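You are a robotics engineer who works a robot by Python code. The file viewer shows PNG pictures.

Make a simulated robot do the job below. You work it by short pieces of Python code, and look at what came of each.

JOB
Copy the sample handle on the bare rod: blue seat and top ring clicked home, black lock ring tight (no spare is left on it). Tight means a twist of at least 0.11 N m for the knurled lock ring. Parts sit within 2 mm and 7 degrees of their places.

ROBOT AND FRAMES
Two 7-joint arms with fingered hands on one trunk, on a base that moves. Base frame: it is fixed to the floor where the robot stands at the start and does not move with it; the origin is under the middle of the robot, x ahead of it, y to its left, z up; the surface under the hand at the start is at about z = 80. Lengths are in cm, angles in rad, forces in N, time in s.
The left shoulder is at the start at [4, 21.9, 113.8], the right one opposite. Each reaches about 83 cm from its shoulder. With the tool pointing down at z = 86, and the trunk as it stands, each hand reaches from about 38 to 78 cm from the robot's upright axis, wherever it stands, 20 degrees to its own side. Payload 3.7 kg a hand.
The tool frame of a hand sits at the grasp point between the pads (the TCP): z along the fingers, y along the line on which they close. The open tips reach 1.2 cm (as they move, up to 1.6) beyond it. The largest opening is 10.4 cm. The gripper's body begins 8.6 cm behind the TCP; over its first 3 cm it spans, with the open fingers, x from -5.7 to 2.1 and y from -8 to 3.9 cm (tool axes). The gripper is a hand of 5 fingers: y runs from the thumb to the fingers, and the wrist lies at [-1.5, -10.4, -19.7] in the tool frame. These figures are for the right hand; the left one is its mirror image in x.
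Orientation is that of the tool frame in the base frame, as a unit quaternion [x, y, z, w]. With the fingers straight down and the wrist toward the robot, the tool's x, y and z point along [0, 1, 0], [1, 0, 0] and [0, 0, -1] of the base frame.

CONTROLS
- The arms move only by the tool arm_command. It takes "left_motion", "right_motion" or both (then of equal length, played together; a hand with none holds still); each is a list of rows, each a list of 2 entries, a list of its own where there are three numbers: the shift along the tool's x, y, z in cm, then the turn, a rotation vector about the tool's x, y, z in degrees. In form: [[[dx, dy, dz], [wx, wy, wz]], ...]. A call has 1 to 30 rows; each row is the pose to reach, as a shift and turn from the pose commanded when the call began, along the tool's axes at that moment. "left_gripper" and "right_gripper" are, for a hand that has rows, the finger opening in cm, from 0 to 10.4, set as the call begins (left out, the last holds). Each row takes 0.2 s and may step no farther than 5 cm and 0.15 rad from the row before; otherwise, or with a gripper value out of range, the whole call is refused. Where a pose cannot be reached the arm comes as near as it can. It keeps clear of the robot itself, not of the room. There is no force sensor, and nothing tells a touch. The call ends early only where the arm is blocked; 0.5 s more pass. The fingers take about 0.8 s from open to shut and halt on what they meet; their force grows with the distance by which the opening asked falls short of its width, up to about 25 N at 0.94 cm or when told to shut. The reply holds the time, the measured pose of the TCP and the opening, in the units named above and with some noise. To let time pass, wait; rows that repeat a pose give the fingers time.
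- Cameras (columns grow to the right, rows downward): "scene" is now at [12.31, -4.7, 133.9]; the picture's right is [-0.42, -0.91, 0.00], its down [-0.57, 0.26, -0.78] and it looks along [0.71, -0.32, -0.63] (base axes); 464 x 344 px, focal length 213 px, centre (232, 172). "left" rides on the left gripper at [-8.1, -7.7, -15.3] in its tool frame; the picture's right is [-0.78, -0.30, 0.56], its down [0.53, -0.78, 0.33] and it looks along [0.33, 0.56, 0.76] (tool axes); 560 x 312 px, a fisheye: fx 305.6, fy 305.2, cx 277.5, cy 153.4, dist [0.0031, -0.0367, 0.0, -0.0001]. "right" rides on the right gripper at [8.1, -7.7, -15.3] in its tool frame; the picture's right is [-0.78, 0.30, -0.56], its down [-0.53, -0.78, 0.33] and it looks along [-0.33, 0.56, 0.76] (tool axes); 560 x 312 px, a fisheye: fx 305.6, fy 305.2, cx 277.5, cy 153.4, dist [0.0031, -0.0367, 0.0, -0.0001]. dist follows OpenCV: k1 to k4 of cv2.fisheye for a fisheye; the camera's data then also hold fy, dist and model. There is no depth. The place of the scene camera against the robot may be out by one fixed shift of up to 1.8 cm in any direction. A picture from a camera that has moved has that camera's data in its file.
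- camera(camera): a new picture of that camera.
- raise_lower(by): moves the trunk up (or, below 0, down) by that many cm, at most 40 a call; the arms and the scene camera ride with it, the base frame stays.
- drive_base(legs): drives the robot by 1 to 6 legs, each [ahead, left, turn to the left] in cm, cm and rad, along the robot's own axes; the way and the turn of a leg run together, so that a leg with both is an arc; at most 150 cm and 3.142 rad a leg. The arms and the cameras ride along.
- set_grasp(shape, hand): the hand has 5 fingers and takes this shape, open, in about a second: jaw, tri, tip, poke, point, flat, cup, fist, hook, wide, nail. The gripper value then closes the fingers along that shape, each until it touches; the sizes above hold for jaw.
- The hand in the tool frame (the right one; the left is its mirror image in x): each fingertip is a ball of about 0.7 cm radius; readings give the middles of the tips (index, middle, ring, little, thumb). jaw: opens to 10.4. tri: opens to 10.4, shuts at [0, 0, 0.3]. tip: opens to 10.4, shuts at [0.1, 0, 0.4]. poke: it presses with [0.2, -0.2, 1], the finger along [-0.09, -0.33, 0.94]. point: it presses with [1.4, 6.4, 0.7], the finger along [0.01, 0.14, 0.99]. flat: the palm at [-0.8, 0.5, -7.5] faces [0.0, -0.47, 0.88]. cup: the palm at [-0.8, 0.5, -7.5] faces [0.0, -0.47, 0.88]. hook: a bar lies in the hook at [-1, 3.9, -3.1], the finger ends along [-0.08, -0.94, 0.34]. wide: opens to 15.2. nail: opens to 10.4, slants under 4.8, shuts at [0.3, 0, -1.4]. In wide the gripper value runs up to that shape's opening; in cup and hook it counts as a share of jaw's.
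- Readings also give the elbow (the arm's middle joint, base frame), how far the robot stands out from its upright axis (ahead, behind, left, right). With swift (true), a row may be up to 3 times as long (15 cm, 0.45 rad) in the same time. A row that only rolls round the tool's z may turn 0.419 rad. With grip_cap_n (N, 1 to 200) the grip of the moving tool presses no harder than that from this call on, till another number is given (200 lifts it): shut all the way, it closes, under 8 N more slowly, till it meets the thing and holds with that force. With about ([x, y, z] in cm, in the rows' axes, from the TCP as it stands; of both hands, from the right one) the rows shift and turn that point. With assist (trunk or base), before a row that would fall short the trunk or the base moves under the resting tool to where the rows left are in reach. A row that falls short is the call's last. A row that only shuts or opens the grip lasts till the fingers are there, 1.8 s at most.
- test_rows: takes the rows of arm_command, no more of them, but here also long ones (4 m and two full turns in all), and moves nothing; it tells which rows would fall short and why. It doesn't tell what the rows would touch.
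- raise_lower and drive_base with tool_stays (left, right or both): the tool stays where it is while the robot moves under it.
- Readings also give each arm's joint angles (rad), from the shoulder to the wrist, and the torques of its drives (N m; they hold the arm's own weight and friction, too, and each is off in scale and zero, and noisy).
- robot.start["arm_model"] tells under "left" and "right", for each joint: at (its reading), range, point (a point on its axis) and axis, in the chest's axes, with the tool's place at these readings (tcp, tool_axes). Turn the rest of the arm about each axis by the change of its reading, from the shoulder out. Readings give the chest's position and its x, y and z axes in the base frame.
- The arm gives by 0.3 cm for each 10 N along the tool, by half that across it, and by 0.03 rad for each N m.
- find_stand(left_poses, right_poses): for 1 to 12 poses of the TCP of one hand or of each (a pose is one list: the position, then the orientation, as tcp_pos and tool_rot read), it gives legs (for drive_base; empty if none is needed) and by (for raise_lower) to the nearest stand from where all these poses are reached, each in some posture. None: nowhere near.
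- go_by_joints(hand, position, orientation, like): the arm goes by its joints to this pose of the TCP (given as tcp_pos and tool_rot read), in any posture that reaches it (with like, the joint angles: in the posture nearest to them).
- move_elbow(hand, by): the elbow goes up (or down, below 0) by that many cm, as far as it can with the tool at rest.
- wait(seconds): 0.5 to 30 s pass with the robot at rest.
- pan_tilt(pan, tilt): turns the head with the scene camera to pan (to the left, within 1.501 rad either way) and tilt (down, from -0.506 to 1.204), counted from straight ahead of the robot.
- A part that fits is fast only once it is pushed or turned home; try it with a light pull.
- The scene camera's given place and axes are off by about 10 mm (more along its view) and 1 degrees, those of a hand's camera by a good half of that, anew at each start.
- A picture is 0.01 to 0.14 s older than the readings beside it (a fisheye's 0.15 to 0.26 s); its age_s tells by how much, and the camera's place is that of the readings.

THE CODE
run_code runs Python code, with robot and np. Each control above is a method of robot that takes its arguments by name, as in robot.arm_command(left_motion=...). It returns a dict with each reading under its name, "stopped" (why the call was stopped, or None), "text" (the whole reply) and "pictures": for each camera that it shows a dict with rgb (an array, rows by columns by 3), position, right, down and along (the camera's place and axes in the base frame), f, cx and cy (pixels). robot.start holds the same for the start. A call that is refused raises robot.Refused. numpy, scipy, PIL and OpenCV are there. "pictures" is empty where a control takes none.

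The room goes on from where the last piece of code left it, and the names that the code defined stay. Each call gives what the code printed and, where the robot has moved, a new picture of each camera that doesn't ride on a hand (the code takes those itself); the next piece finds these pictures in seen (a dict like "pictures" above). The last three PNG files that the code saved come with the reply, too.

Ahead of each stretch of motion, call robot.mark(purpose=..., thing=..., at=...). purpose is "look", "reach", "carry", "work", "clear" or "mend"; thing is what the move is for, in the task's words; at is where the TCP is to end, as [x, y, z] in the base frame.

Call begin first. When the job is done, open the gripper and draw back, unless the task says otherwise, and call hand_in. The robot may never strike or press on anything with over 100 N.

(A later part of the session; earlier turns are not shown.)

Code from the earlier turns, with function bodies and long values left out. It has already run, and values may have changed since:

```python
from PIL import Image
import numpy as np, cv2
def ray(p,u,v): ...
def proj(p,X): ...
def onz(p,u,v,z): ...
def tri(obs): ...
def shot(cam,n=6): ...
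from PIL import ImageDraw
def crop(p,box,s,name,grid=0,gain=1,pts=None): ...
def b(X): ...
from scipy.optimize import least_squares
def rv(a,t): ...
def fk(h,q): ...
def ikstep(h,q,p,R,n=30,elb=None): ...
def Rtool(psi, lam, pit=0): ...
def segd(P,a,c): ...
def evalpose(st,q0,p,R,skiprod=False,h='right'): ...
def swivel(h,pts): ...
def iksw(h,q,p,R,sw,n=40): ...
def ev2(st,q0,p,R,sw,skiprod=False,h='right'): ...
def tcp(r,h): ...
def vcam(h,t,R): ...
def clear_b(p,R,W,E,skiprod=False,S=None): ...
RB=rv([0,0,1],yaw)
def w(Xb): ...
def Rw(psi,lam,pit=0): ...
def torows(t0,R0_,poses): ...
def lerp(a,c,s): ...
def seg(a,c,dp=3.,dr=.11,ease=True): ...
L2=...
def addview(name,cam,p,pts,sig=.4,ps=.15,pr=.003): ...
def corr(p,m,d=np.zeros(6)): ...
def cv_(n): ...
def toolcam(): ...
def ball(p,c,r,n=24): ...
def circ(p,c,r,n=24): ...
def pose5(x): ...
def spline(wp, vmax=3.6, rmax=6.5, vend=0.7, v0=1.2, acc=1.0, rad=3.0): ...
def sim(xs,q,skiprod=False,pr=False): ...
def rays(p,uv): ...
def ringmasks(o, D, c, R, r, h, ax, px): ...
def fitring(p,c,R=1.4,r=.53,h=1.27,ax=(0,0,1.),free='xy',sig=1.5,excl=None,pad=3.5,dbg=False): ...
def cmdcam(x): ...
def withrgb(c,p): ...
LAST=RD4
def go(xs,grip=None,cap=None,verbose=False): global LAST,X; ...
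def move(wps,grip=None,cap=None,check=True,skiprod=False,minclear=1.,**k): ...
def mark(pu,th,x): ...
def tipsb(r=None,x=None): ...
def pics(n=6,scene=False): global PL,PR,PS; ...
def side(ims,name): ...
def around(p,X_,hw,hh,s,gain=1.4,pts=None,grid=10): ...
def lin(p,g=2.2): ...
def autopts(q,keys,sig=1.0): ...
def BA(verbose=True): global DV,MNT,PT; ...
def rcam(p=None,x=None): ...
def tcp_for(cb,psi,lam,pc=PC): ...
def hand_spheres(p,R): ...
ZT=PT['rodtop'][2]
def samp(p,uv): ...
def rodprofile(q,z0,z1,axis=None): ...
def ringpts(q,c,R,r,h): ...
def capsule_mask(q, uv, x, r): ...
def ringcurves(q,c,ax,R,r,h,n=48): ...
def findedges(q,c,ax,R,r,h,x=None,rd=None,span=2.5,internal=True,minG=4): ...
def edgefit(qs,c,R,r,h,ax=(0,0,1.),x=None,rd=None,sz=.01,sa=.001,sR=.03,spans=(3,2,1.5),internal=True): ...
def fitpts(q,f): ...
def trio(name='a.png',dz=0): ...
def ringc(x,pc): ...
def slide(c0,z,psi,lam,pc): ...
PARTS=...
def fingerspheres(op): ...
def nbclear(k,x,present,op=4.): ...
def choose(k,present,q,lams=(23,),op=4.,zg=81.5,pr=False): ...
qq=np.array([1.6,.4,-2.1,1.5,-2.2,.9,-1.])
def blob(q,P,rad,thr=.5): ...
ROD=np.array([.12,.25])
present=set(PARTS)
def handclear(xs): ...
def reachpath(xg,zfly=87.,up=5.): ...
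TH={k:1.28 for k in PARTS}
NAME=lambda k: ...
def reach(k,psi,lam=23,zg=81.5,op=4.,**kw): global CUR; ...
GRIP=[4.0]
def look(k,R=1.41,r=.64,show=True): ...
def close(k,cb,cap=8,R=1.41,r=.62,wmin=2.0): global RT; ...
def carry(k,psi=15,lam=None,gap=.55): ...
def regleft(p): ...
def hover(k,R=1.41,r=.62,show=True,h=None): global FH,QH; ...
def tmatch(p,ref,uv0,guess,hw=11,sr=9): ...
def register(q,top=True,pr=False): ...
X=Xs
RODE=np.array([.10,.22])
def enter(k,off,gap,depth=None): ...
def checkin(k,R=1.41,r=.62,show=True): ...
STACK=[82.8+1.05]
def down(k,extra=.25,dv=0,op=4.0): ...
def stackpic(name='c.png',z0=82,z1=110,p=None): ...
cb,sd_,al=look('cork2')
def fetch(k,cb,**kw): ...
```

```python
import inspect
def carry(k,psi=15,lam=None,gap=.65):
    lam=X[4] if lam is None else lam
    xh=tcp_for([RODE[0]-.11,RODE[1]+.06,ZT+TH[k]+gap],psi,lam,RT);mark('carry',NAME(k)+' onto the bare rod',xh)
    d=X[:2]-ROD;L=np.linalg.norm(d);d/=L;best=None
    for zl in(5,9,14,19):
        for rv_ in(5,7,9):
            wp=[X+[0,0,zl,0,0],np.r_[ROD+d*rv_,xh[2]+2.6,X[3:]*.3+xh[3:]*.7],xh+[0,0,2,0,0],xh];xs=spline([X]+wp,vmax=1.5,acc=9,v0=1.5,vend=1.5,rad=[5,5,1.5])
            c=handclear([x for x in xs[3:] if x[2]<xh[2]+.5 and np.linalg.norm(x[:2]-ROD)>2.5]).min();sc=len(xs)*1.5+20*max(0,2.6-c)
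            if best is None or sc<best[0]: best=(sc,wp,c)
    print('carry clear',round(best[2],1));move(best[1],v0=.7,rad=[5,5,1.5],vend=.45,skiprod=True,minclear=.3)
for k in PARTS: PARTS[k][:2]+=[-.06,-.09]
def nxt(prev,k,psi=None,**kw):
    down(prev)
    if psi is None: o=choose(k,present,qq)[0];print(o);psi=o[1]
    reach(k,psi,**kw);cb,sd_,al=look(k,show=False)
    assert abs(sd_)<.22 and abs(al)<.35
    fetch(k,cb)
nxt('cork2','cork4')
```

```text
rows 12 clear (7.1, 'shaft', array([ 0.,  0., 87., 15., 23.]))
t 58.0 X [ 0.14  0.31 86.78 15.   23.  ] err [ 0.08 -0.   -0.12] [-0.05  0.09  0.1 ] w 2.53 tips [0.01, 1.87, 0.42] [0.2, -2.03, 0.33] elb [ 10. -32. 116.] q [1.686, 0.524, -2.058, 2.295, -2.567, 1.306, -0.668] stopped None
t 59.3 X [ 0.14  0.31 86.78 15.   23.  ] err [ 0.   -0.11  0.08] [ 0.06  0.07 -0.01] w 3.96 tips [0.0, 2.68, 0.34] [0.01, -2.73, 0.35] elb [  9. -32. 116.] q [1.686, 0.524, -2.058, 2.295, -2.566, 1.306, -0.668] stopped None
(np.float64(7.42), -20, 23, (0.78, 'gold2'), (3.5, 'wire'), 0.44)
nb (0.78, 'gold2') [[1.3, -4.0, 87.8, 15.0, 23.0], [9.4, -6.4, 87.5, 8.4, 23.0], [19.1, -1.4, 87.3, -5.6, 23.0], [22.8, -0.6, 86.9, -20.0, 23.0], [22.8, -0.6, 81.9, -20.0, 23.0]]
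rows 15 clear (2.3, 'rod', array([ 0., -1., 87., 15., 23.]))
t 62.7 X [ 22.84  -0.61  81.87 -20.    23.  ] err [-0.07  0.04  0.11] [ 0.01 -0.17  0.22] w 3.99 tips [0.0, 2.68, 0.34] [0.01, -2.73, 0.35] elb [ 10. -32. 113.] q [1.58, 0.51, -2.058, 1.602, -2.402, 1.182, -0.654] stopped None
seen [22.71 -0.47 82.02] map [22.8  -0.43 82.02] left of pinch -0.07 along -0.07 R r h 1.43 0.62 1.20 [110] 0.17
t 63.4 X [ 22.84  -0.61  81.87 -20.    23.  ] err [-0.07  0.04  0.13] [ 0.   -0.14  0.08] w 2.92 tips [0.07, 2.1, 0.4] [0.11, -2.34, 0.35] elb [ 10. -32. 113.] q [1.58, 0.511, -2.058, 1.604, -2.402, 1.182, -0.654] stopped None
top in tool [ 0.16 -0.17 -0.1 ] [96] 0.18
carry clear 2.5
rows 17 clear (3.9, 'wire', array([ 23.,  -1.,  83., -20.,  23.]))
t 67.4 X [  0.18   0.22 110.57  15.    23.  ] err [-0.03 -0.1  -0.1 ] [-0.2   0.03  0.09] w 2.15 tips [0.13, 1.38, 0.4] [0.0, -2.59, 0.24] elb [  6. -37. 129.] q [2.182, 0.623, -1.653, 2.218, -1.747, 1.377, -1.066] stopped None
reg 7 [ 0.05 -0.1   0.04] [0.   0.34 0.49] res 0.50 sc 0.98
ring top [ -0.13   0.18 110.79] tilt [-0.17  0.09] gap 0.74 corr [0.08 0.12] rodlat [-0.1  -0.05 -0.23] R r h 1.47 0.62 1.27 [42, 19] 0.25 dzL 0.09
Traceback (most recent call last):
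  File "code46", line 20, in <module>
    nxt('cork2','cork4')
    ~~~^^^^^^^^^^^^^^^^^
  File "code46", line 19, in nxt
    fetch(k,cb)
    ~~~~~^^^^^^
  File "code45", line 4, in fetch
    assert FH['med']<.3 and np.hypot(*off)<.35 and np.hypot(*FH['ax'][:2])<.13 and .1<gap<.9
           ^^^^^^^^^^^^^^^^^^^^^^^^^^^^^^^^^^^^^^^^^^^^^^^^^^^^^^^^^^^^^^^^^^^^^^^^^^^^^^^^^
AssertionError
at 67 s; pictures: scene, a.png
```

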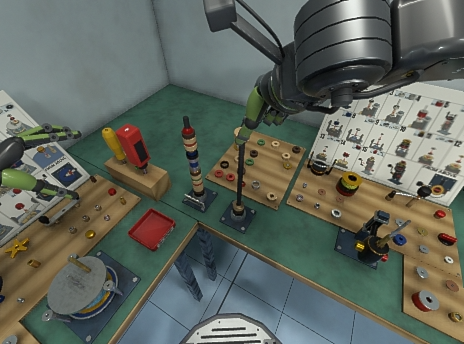

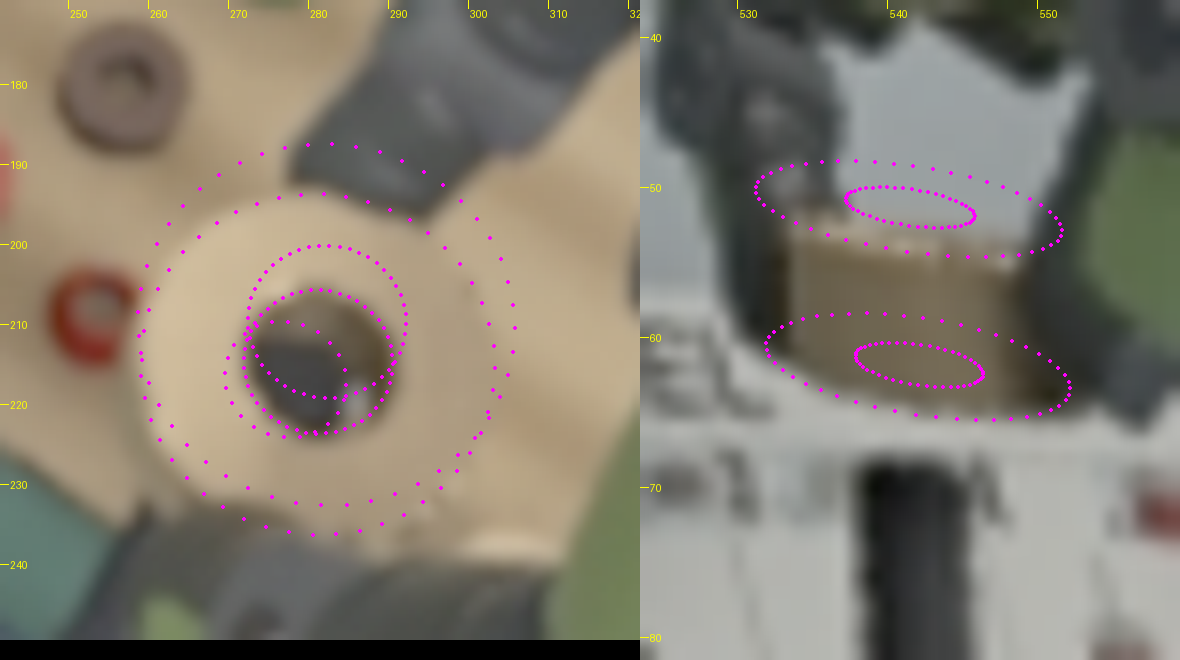

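```python
def tipmid():
    f=np.array(LAST['right_fingertips']);return (f[0]+f[4])/2
RT=RT+np.array([0,tipmid()[1]-.05-RT[1],0.1]);print(RT)
off,gap=hover('cork4')
```

```text
[ 0.16 -0.66  0.  ]
reg 7 [ 0.05 -0.1   0.04] [0.   0.34 0.49] res 0.50 sc 0.98
ring top [ -0.35   0.02 110.53] tilt [-0.03  0.02] gap 0.47 corr [0.42 0.21] rodlat [-0.1  -0.05 -0.23] R r h 1.44 0.61 1.17 [92, 24] 0.17 dzL 0.09
at 67 s; pictures: a.png
```

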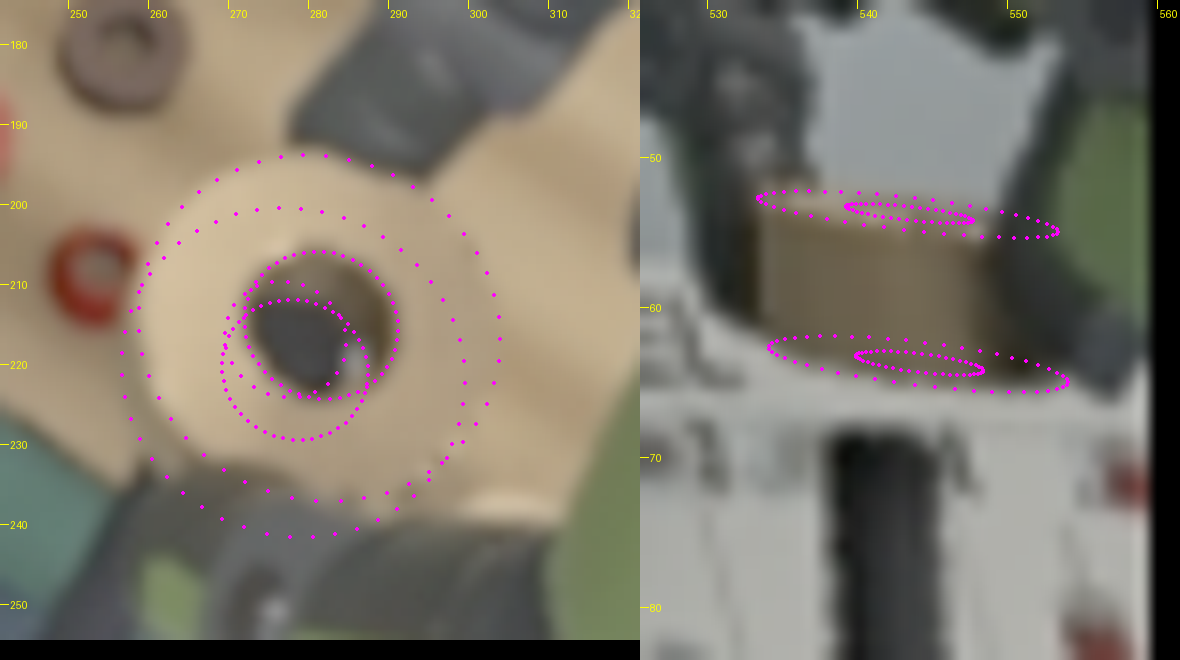

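```python
def enter(k,off,gap,depth=None):
    depth=min(TH[k],1.3)*.7 if depth is None else depth
    x1=X+[off[0],off[1],0,0,0];tot=gap+depth
    pre=[X+[off[0]*.8,off[1]*.8,-.05,0,0]] if np.hypot(*off)>.18 else []
    go(pre+[x1+[0,0,-min(gap*.4,.3),0,0],x1+[0,0,-gap-.15,0,0],x1+[0,0,-(gap+.15+tot)/2,0,0],x1+[0,0,-tot,0,0]])
def close(k,cb,cap=8,R=1.41,r=.62,wmin=1.7,wmax=2.8):
    global RT,TM0
    rr=go([X,X],grip=0,cap=cap);GRIP[0]=0
    if rr['right_gripper_width']>wmax: rr=go([X])
    pics(4);q=rcam();q['isright']=True;TM0=tipmid();c=np.array(cb)+Rtool(X[3],X[4])[:,1]*(TM0[1]+.12)*.7
    f=edgefit([q],w(c),R,r,TH[k]*.9,x=X,rd=LAST,sR=.015,spans=(4,2.5,1.5));RT=Rtool(X[3],X[4]).T@(b(f['c'])-X[:3]);print('top in tool',RT,f['n'],round(f['med'],2))
    assert rr['right_gripper_width']>wmin;present.discard(k)
def fetch(k,cb,**kw):
    global RT
    close(k,cb,**kw);carry(k);RT=RT+np.array([0,tipmid()[1]-TM0[1],.12]);off,gap=hover(k)
    assert FH['med']<.3 and FH['n'][0]>60 and np.hypot(*off)<.6 and np.hypot(*FH['ax'][:2])<.13 and .1<gap<1
    enter(k,off,gap);checkin(k)
enter('cork4',off,gap);f=checkin('cork4')
```

```text
t 68.6 X [  0.6    0.43 109.2   15.    23.  ] err [-0.11  0.06  0.05] [-0.2   0.03  0.09] w 2.02 tips [0.01, 1.29, 0.48] [0.09, -2.52, 0.29] elb [  6. -37. 129.] q [2.173, 0.621, -1.695, 2.224, -1.784, 1.347, -1.051] stopped None
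reg 6 [0.06 0.   0.06] [-0.07  0.24  0.23] res 0.33 sc 0.96
ring top [  0.06   0.38 109.32] tilt [-0.17  0.07] [78] 0.2
at 69 s; pictures: scene, b.png
```

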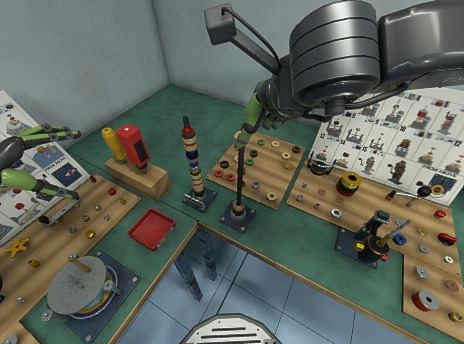

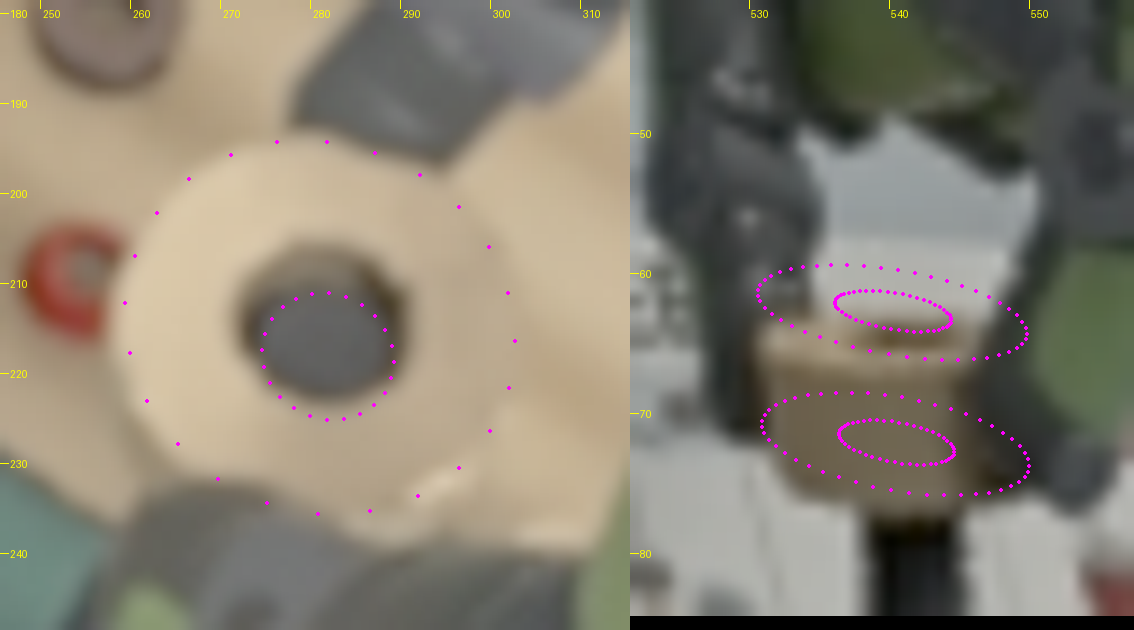

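```python
down('cork4',op=4.4)
o=choose('red2',present,qq,zg=81.3);print(o[:3])
reach('red2',40,zg=81.3);cb,sd_,al=look('red2');stackpic(z1=92)
```

```text
rows 12 clear (8.1, 'shaft', array([ 1.,  0., 88., 15., 23.]))
t 71.4 X [ 0.6   0.43 88.06 15.   23.  ] err [0.04 0.01 0.02] [-0.2   0.03  0.09] w 2.0 tips [0.07, 1.25, 0.44] [0.09, -2.52, 0.29] elb [  9. -33. 117.] q [1.705, 0.536, -2.042, 2.29, -2.534, 1.293, -0.696] stopped None
t 72.7 X [ 0.6   0.43 88.06 15.   23.  ] err [0.09 0.01 0.02] [-0.2   0.03  0.09] w 4.45 tips [-0.02, 2.94, 0.42] [0.02, -3.03, 0.28] elb [  9. -33. 117.] q [1.705, 0.536, -2.042, 2.288, -2.534, 1.293, -0.698] stopped None
[(np.float64(6.54), 35, 23, (0.43, 'brown1'), (3.3, 'rod'), 0.43), (np.float64(6.42), 40, 23, (0.43, 'brown1'), (3.2, 'rod'), 0.43), (np.float64(6.33), 45, 23, (0.43, 'brown1'), (3.1, 'rod'), 0.44)]
nb (0.43, 'brown1') [[1.8, -3.9, 89.1, 15.0, 23.0], [6.6, -5.7, 88.4, 23.9, 23.0], [13.6, 2.2, 87.7, 36.9, 23.0], [10.9, 8.8, 86.7, 40.0, 23.0], [10.9, 8.8, 81.7, 40.0, 23.0]]
rows 13 clear (2.5, 'rod', array([ 1., -1., 88., 15., 23.]))
t 75.8 X [10.87  8.76 81.67 40.   23.  ] err [0.12 0.01 0.28] [ 0.01  0.23 -0.02] w 4.1 tips [0.01, 2.76, 0.43] [-0.05, -2.8, 0.3] elb [  9. -30. 114.] q [1.627, 0.471, -2.121, 1.621, -2.309, 0.482, -1.438] stopped None
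seen [10.61  8.76 81.54] map [10.69  8.81 81.54] left of pinch 0.01 along -0.09 R r h 1.40 0.66 0.04 [70] 0.15
at 76 s; pictures: scene, a.png, c.png
```

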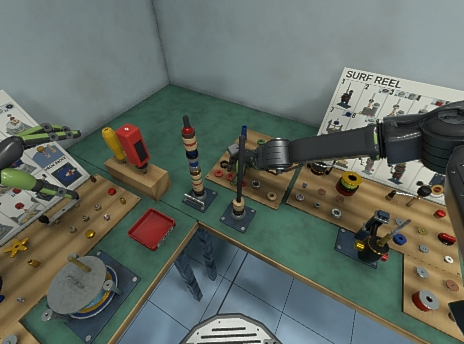

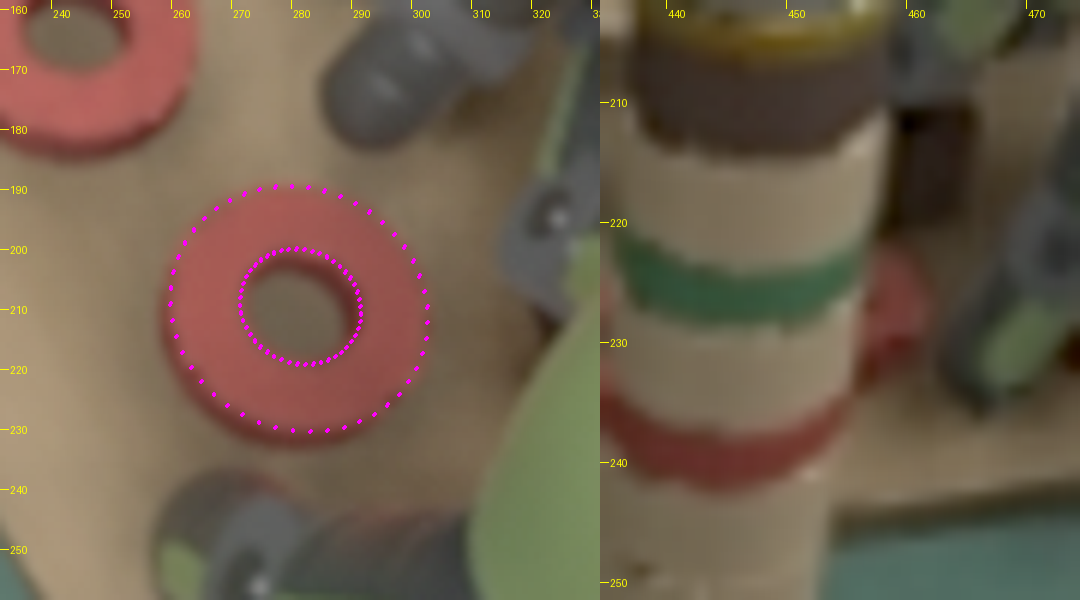

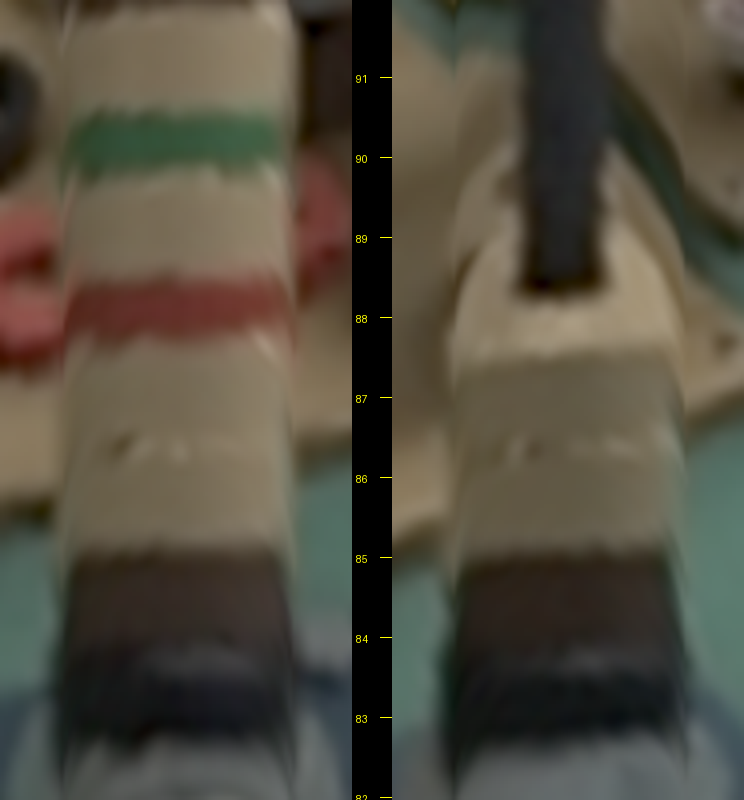

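```python
def edgefit(qs,c,R,r,h,ax=(0,0,1.),x=None,rd=None,sz=.01,sa=.001,sR=.03,spans=(3,2,1.5),internal=True):
    p0=np.r_[c,ax[0],ax[1],R,r,h];p=p0.copy();sg=np.array([1,1,sz,sa,sa,sR,sR,sR])
    def un(p): a=np.array([p[3],p[4],1.]);return p[:3],a/np.linalg.norm(a),p[5],p[6],p[7]
    for span in spans:
        E=[findedges(q,*un(p),x,rd,span,internal) for q in qs]
        def er(p):
            o=[[]]
            for q,e in zip(qs,E):
                if not e: continue
                uv=np.array([proj(q,P) for P in ringcurves(q,*un(p))[1]]);o.append([((uv[j,i]-m)@n)*wt for j,i,m,n,wt in e])
            return np.concatenate(o)
        def res(p):
            e=er(p);return np.r_[(p-p0)/sg*.6,np.sign(e)*.45*np.sqrt(np.log1p((e/.45)**2))]
        s=least_squares(res,p,x_scale=np.minimum(sg,.1));p=s.x
    c,ax,R,r,h=un(p);return dict(c=c,ax=ax,R=R,r=r,h=h,E=E,med=np.median(np.abs(er(p))),n=[len(e) for e in E])
TH.update(red1=.76,red2=.76,green1=.76,green2=.76)
cb,sd_,al=look('red2',show=False)
close('red2',cb,R=1.42,r=.63);a=around(rcam(),w(cb),45,45,8,1.7);a.save('b.png')
```

```text
seen [10.62  8.77 81.5 ] map [10.69  8.81 81.5 ] left of pinch 0.01 along -0.08 R r h 1.41 0.65 0.74 [107] 0.2
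t 76.7 X [10.87  8.76 81.67 40.   23.  ] err [-0.01 -0.02  0.33] [0.07 0.45 0.09] w 2.68 tips [-0.02, 1.72, 0.4] [0.06, -2.57, 0.34] elb [ 10. -30. 114.] q [1.63, 0.469, -2.124, 1.621, -2.3, 0.48, -1.442] stopped None
top in tool [ 0.1  -0.52  0.23] [91] 0.19
at 77 s; pictures: scene, b.png
```

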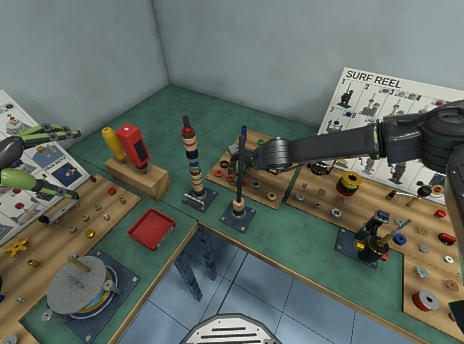

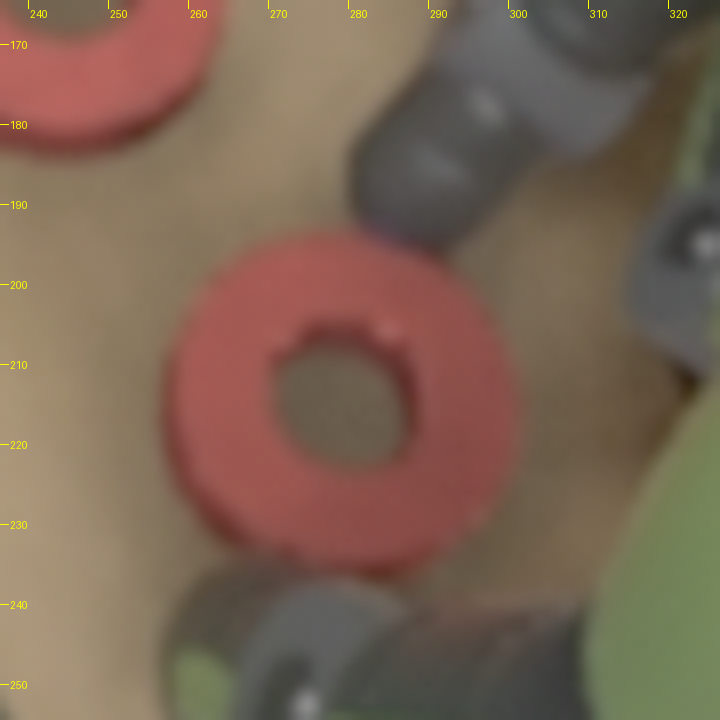

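```python
k='red2';carry(k);RT=RT+np.array([0,tipmid()[1]-TM0[1],-.05]);off,gap=hover(k,R=1.42,r=.63)
assert FH['med']<.3 and FH['n'][0]>60 and np.hypot(*off)<.6 and np.hypot(*FH['ax'][:2])<.13 and .1<gap<1.1
enter(k,off,gap,depth=.65);f=checkin(k)
```

```text
carry clear 2.9
rows 16 clear (5.4, 'sample', array([11.,  9., 83., 40., 23.]))
t 80.6 X [  0.54   0.24 110.37  15.    23.  ] err [0.13 0.11 0.13] [0.32 0.04 0.23] w 0.01 tips [0.21, 0.33, 0.37] [-0.12, -0.79, 0.44] elb [  1. -39. 135.] q [2.473, 0.569, -1.983, 2.218, -1.667, 1.094, -1.03] stopped None
reg 6 [ 0.05  0.   -0.18] [ 0.26 -0.19  0.36] res 0.68 sc 0.98
ring top [  0.42   0.43 110.13] tilt [0.03 0.05] gap 0.58 corr [-0.3  -0.19] rodlat [-0.08 -0.06 -0.04] R r h 1.41 0.63 0.76 [27, 11] 0.38 dzL 0.09
Traceback (most recent call last):
  File "code51", line 3, in <module>
    assert FH['med']<.3 and FH['n'][0]>60 and np.hypot(*off)<.6 and np.hypot(*FH['ax'][:2])<.13 and .1<gap<1.1
           ^^^^^^^^^^^^^^^^^^^^^^^^^^^^^^^^^^^^^^^^^^^^^^^^^^^^^^^^^^^^^^^^^^^^^^^^^^^^^^^^^^^^^^^^^^^^^^^^^^^
AssertionError
at 83 s; pictures: scene, a.png
```

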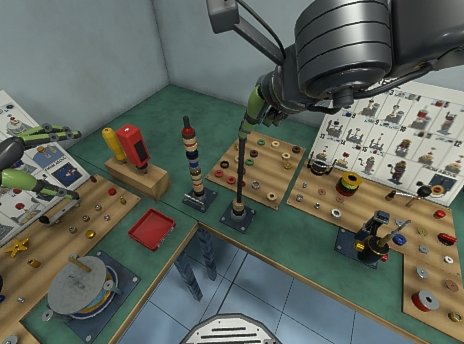

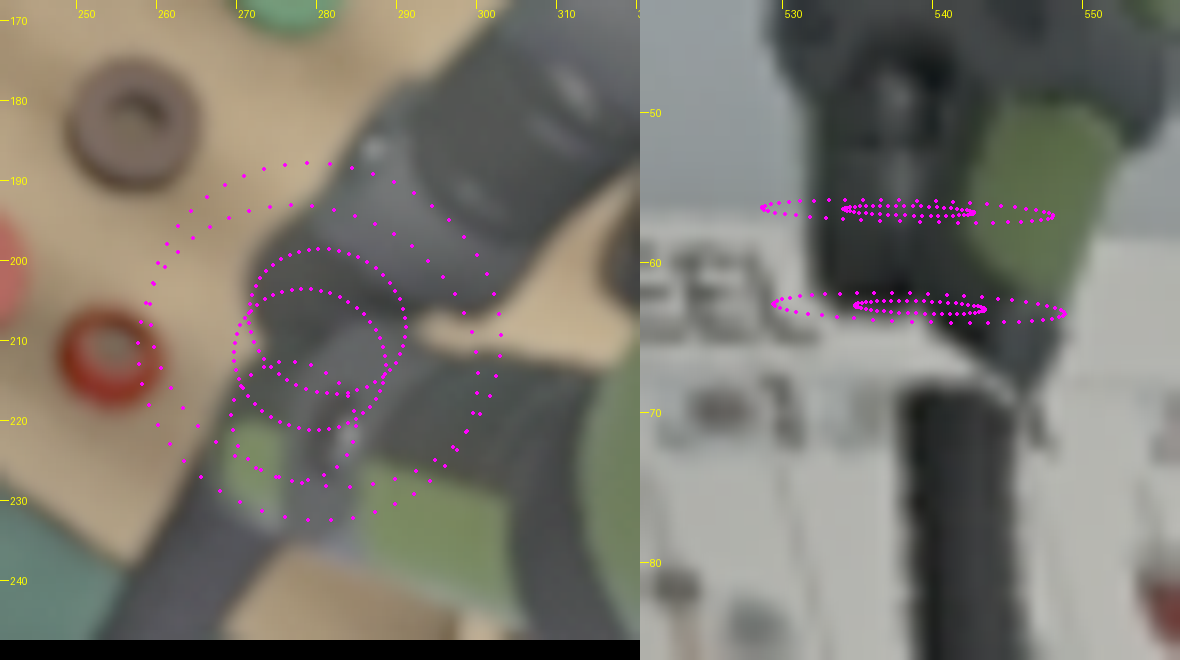

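```python
pics(16,True);ql,dz=regleft(PL);t,R=pose5(X);ft=np.array(LAST['right_fingertips'])[[0,4]]
pts=np.vstack([ball(ql,t+R@f,.7) for f in ft])
side([crop(PL,(520,25,560,80),14,None,10,2.0),crop(PL,(520,25,560,80),14,None,10,2.0,pts)],'a.png')
q,d=register(rcam(),pr=True)
side([crop(PR,(190,130,330,250),6,None,10,1.6),crop(PS,(205,100,275,195),8,None,10,1.5)],'b.png')
f=edgefit([q],onz(q,*[232,203],81.5),1.42,.63,.76,spans=(5,3,1.5));print(b(f['c']),f['n'],f['med'],proj(q,f['c']))
```

```text
reg 6 [ 0.05  0.   -0.17] [ 0.26 -0.2   0.35] res 0.70 sc 0.98
[ 8.9   8.23 81.5 ] [45] 0.38366780445021226 [231.4  204.72]
at 89 s; pictures: a.png, b.png
```

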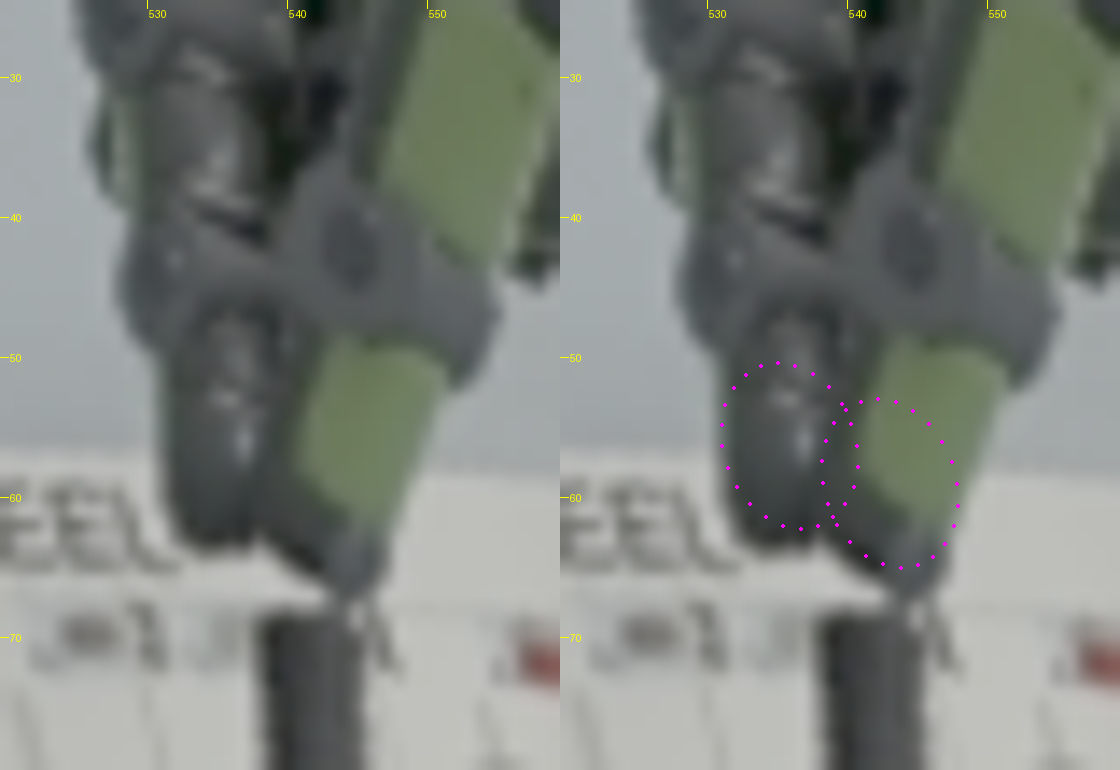

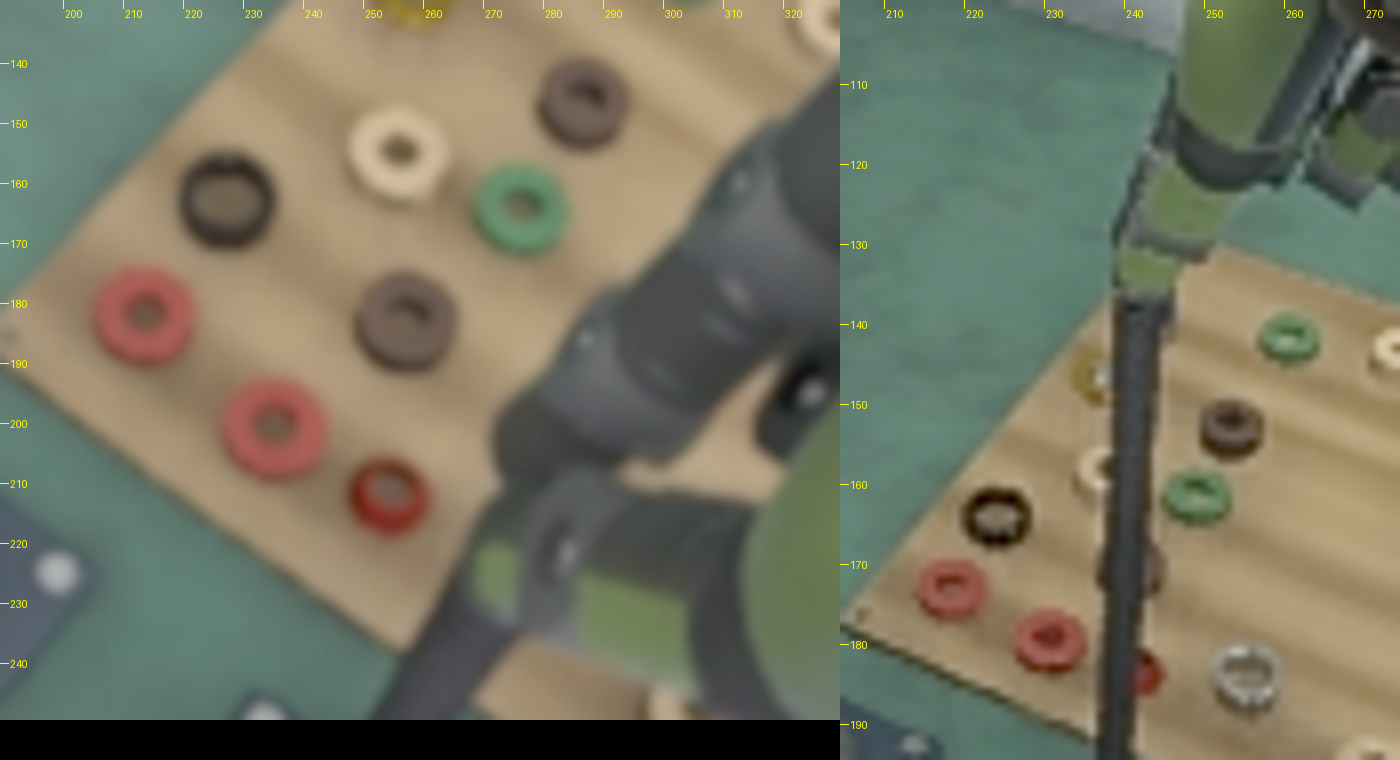

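```python
f=edgefit([q],onz(q,235.3,200.3,81.5),1.42,.63,.76,spans=(3,2,1.5));print(b(f['c']),f['n'],f['med'])
f1=edgefit([q],w(PARTS['red1']),1.42,.63,.76,spans=(3,2,1.5));print(b(f1['c']),PARTS['red1'])
PARTS['red2'][:2]=b(f['c'])[:2]+PARTS['red1'][:2]-b(f1['c'])[:2]-[.05,.03];present.add('red2')
o=choose('red2',present,qq,zg=81.65);print(o[:4])
psi=50;xg=tcp_for([*PARTS['red2'][:2],81.65],psi,24);print(xg,nbclear('red2',xg,present))
mark('mend','red spacer',xg)
move([X+[1,.5,2.5,0,0],np.r_[xg[:2]+[1.5,-.5],110,psi,24],xg+[.3,0,6,0,0],xg],grip=4.0,rad=[2,7,3],vend=.4,v0=.9,skiprod=False,minclear=1.5);GRIP[0]=4.
cb,sd_,al=look('red2',R=1.42,r=.63)
```

```text
[ 9.94  8.22 81.5 ] [84] 0.21711892809402278
[10.36 13.08 81.55] [10.24 12.89 81.55]
[(np.float64(6.7), 35, 23, (0.78, 'brown1'), (2.3, 'rod'), 0.41), (np.float64(6.44), 40, 23, (0.78, 'brown1'), (2.0, 'rod'), 0.43), (np.float64(6.39), 30, 23, (0.81, 'brown1'), (1.8, 'rod'), 0.37), (np.float64(6.3), 50, 23, (0.61, 'top'), (1.9, 'rod'), 0.44)]
[ 9.96  7.98 82.02 50.   24.  ] (0.6, 'top')
rows 18 clear (1.9, 'rod', array([10.,  8., 82., 50., 24.]))
t 93.3 X [ 9.96  7.98 82.02 50.   24.  ] err [ 0.04  0.12 -0.01] [-0.05  0.14 -0.01] w 4.06 tips [0.02, 2.71, 0.44] [0.0, -2.82, 0.31] elb [ 10. -32. 113.] q [1.588, 0.525, -2.061, 1.602, -2.035, 0.389, -1.881] stopped None
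seen [ 9.79  8.   81.5 ] map [ 9.77  8.01 81.5 ] left of pinch -0.02 along 0.00 R r h 1.42 0.65 0.74 [107] 0.22
at 93 s; pictures: scene, a.png
```

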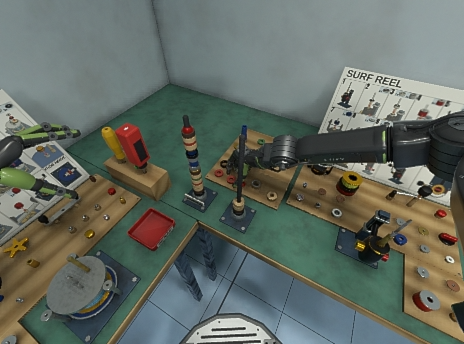

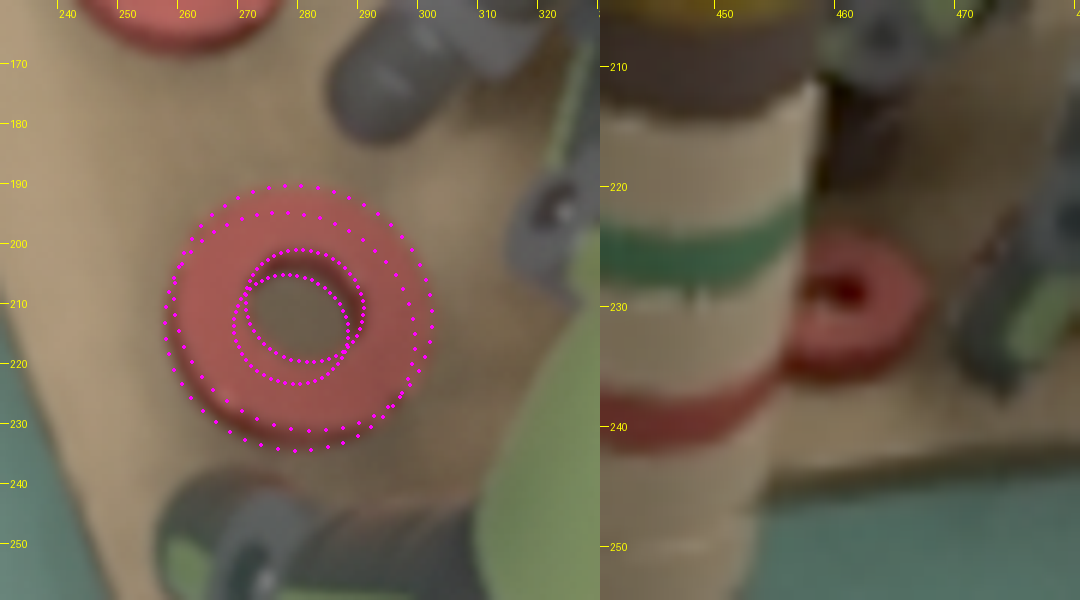

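```python
def tipdist():
    f=np.array(LAST['right_fingertips']);return np.linalg.norm(f[0]-f[4])
go([X,X,X],grip=0,cap=8);GRIP[0]=0;print(tipdist())
cb,sd_,al=look('red2',R=1.42,r=.63)
```

```text
t 95.0 X [ 9.96  7.98 82.02 50.   24.  ] err [ 0.05  0.1  -0.02] [ 0.04 -0.09 -0.06] w 2.42 tips [0.01, 1.84, 0.34] [0.13, -1.98, 0.33] elb [ 10. -32. 113.] q [1.588, 0.527, -2.061, 1.604, -2.039, 0.389, -1.88] stopped None
3.8218974345212353
seen [ 9.81  7.96 81.5 ] map [ 9.77  8.01 81.5 ] left of pinch -0.06 along -0.00 R r h 1.43 0.65 0.75 [87] 0.24
at 95 s; pictures: scene, a.png
```

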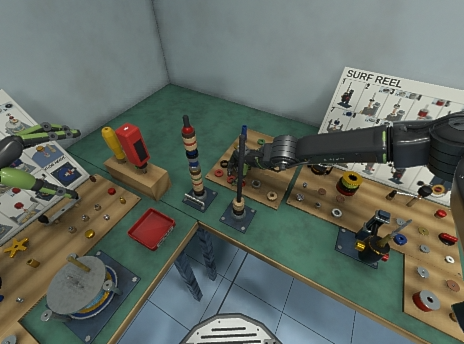

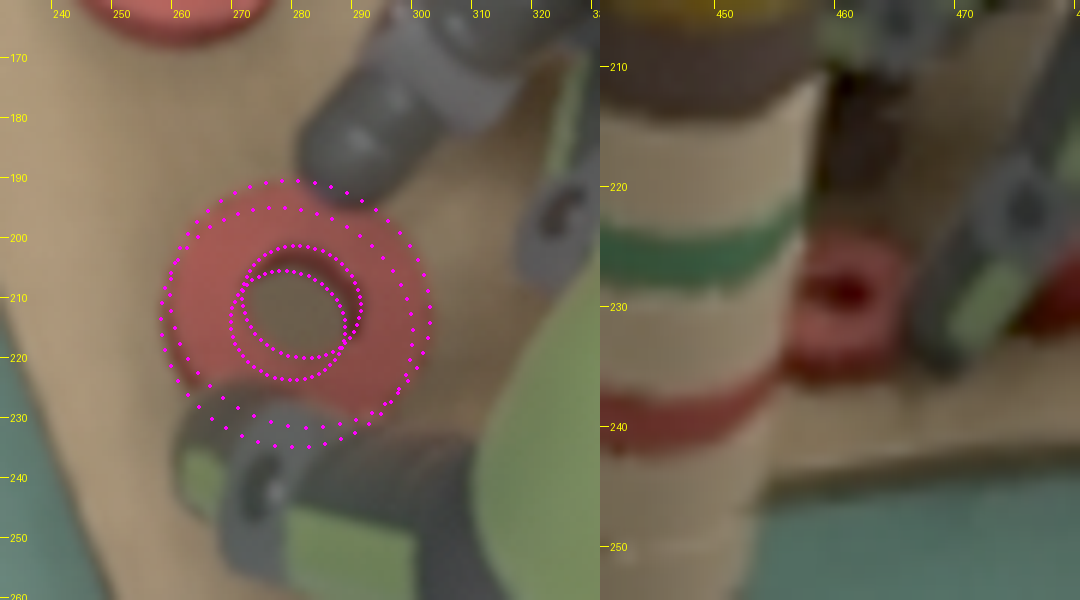

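```python
RT=Rtool(X[3],X[4]).T@(cb-X[:3]);TM0=tipmid();print(RT)
mark('carry','red spacer onto the bare rod',np.r_[RODE,110.5])
go([X+[0,0,.3,0,0],X+[0,0,1,0,0],X+[0,0,2,0,0],X+[0,0,3,0,0]]);print(tipdist());pics(4)
side([around(rcam(),w(X[:3]),45,45,7,1.7),around(corr(PL,MNT['left'],DV['L2']),w(X[:3]),20,25,12,1.6)],'a.png')
```

```text
[-0.11 -0.1   0.51]
t 96.3 X [ 9.96  7.98 85.02 50.   24.  ] err [ 0.1  -0.03 -0.04] [ 0.04 -0.09 -0.06] w 2.44 tips [0.1, 1.83, 0.38] [0.13, -1.98, 0.33] elb [ 10. -32. 116.] q [1.667, 0.538, -2.079, 1.644, -1.965, 0.407, -1.899] stopped None
3.810446168101578
at 96 s; pictures: scene, a.png
```

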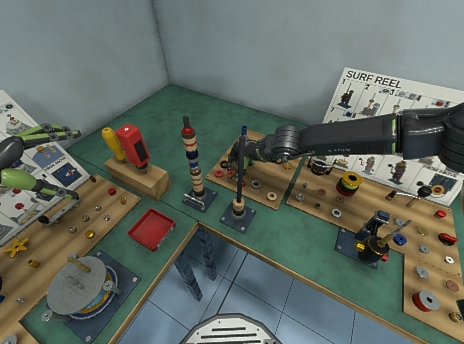

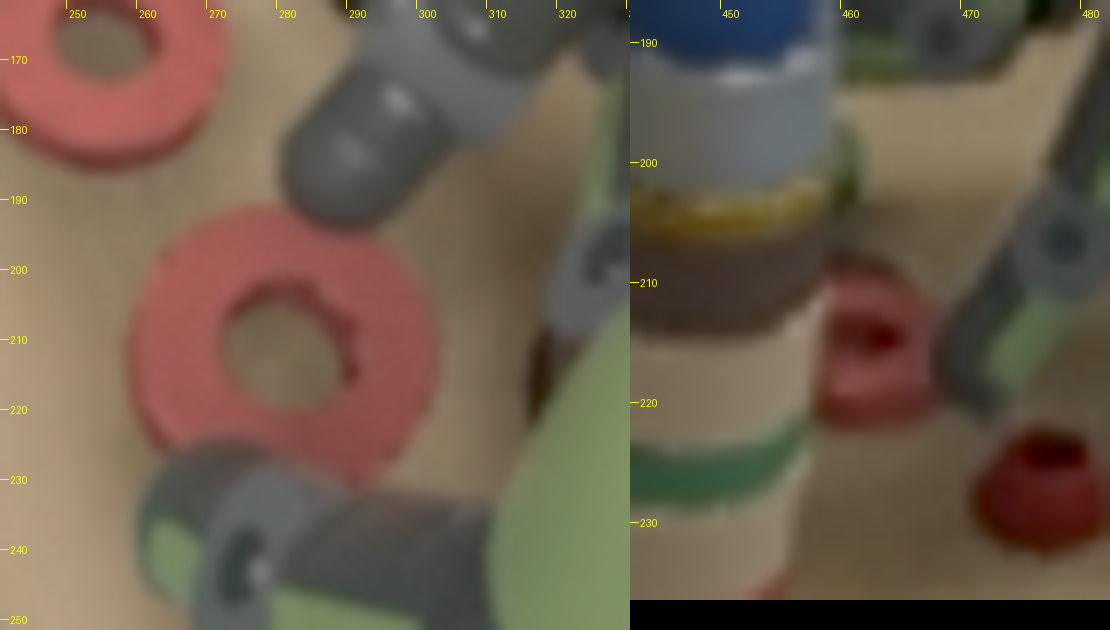

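```python
present.discard('red2');k='red2';carry(k,gap=.8);print(tipdist());RT=RT+np.array([0,tipmid()[1]-TM0[1],0]);off,gap=hover(k,R=1.42,r=.64)
```

```text
carry clear 1.9
rows 16 clear (7.3, 'sample', array([10.,  8., 86., 50., 24.]))
t 100.0 X [  0.12   0.21 110.86  15.    24.  ] err [ 0.08  0.09 -0.03] [-0.13 -0.14  0.03] w 2.43 tips [0.1, 1.83, 0.38] [0.13, -1.91, 0.3] elb [  2. -39. 135.] q [2.478, 0.574, -1.962, 2.222, -1.655, 1.107, -1.025] stopped None
3.7409758085291065
reg 7 [0.14 0.02 0.05] [-0.16  0.    0.21] res 0.82 sc 0.98
ring top [  0.15   0.33 110.34] tilt [-0.04 -0.01] gap 0.79 corr [-0.07 -0.12] rodlat [-0.11 -0.09 -0.09] R r h 1.42 0.63 0.75 [84, 30] 0.24 dzL 0.15
at 100 s; pictures: scene, a.png
```

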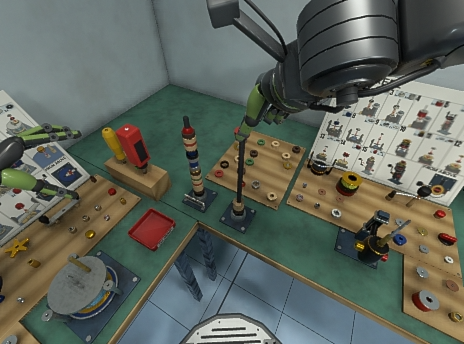

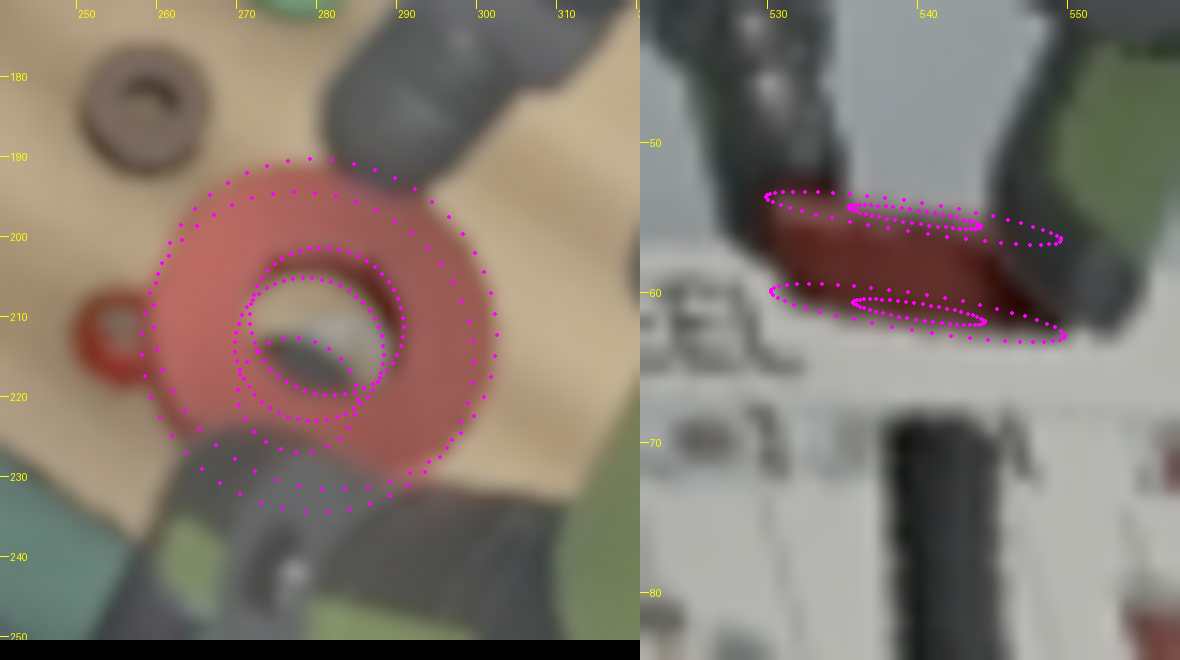

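```python
enter(k,off,gap,depth=.7);f=checkin(k,R=1.42,r=.64);print(tipdist())
```

```text
t 101.2 X [  0.04   0.09 109.37  15.    24.  ] err [0.17 0.09 0.28] [ 0.17 -0.4   0.19] w 2.17 tips [0.13, 1.62, 0.27] [0.19, -1.37, 0.23] elb [  1. -39. 135.] q [2.457, 0.574, -1.976, 2.248, -1.707, 1.098, -0.984] stopped None
reg 7 [0.16 0.06 0.12] [-0.09 -0.31  0.27] res 0.43 sc 0.98
ring top [ -0.01   0.23 108.98] tilt [-0.03 -0.  ] [51] 0.43
2.9908694388087222
at 101 s; pictures: scene, b.png
```

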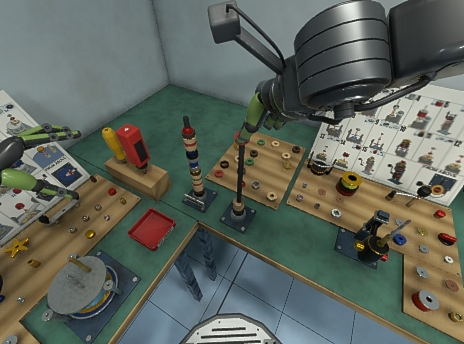

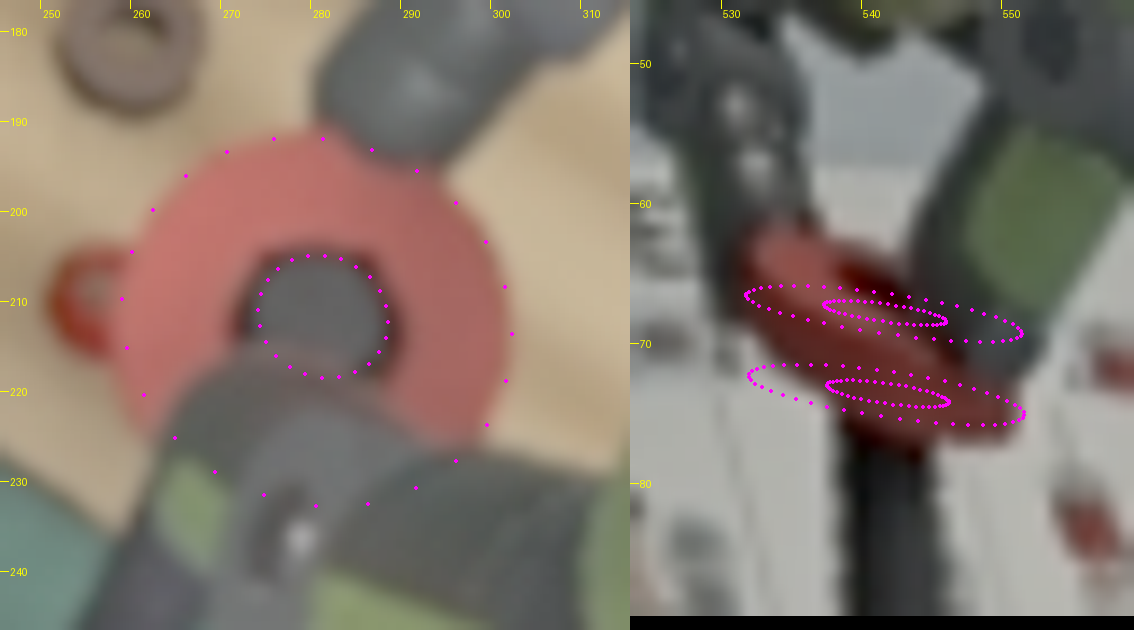

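```python
mark('clear','red spacer',X);go([X],grip=4.0);GRIP[0]=4.;pics(5)
side([around(rcam(),w(X[:3]),45,45,7,1.7),crop(PL,(500,40,560,280),3,None,10,1.6)],'a.png');stackpic(z1=92)
```

```text
t 102.5 X [  0.04   0.09 109.37  15.    24.  ] err [ 0.02 -0.05 -0.08] [-0.16 -0.27  0.17] w 4.02 tips [-0.03, 2.82, 0.34] [-0.04, -2.83, 0.24] elb [  2. -38. 135.] q [2.452, 0.572, -1.979, 2.251, -1.709, 1.098, -0.981] stopped None
at 102 s; pictures: scene, a.png, c.png
```

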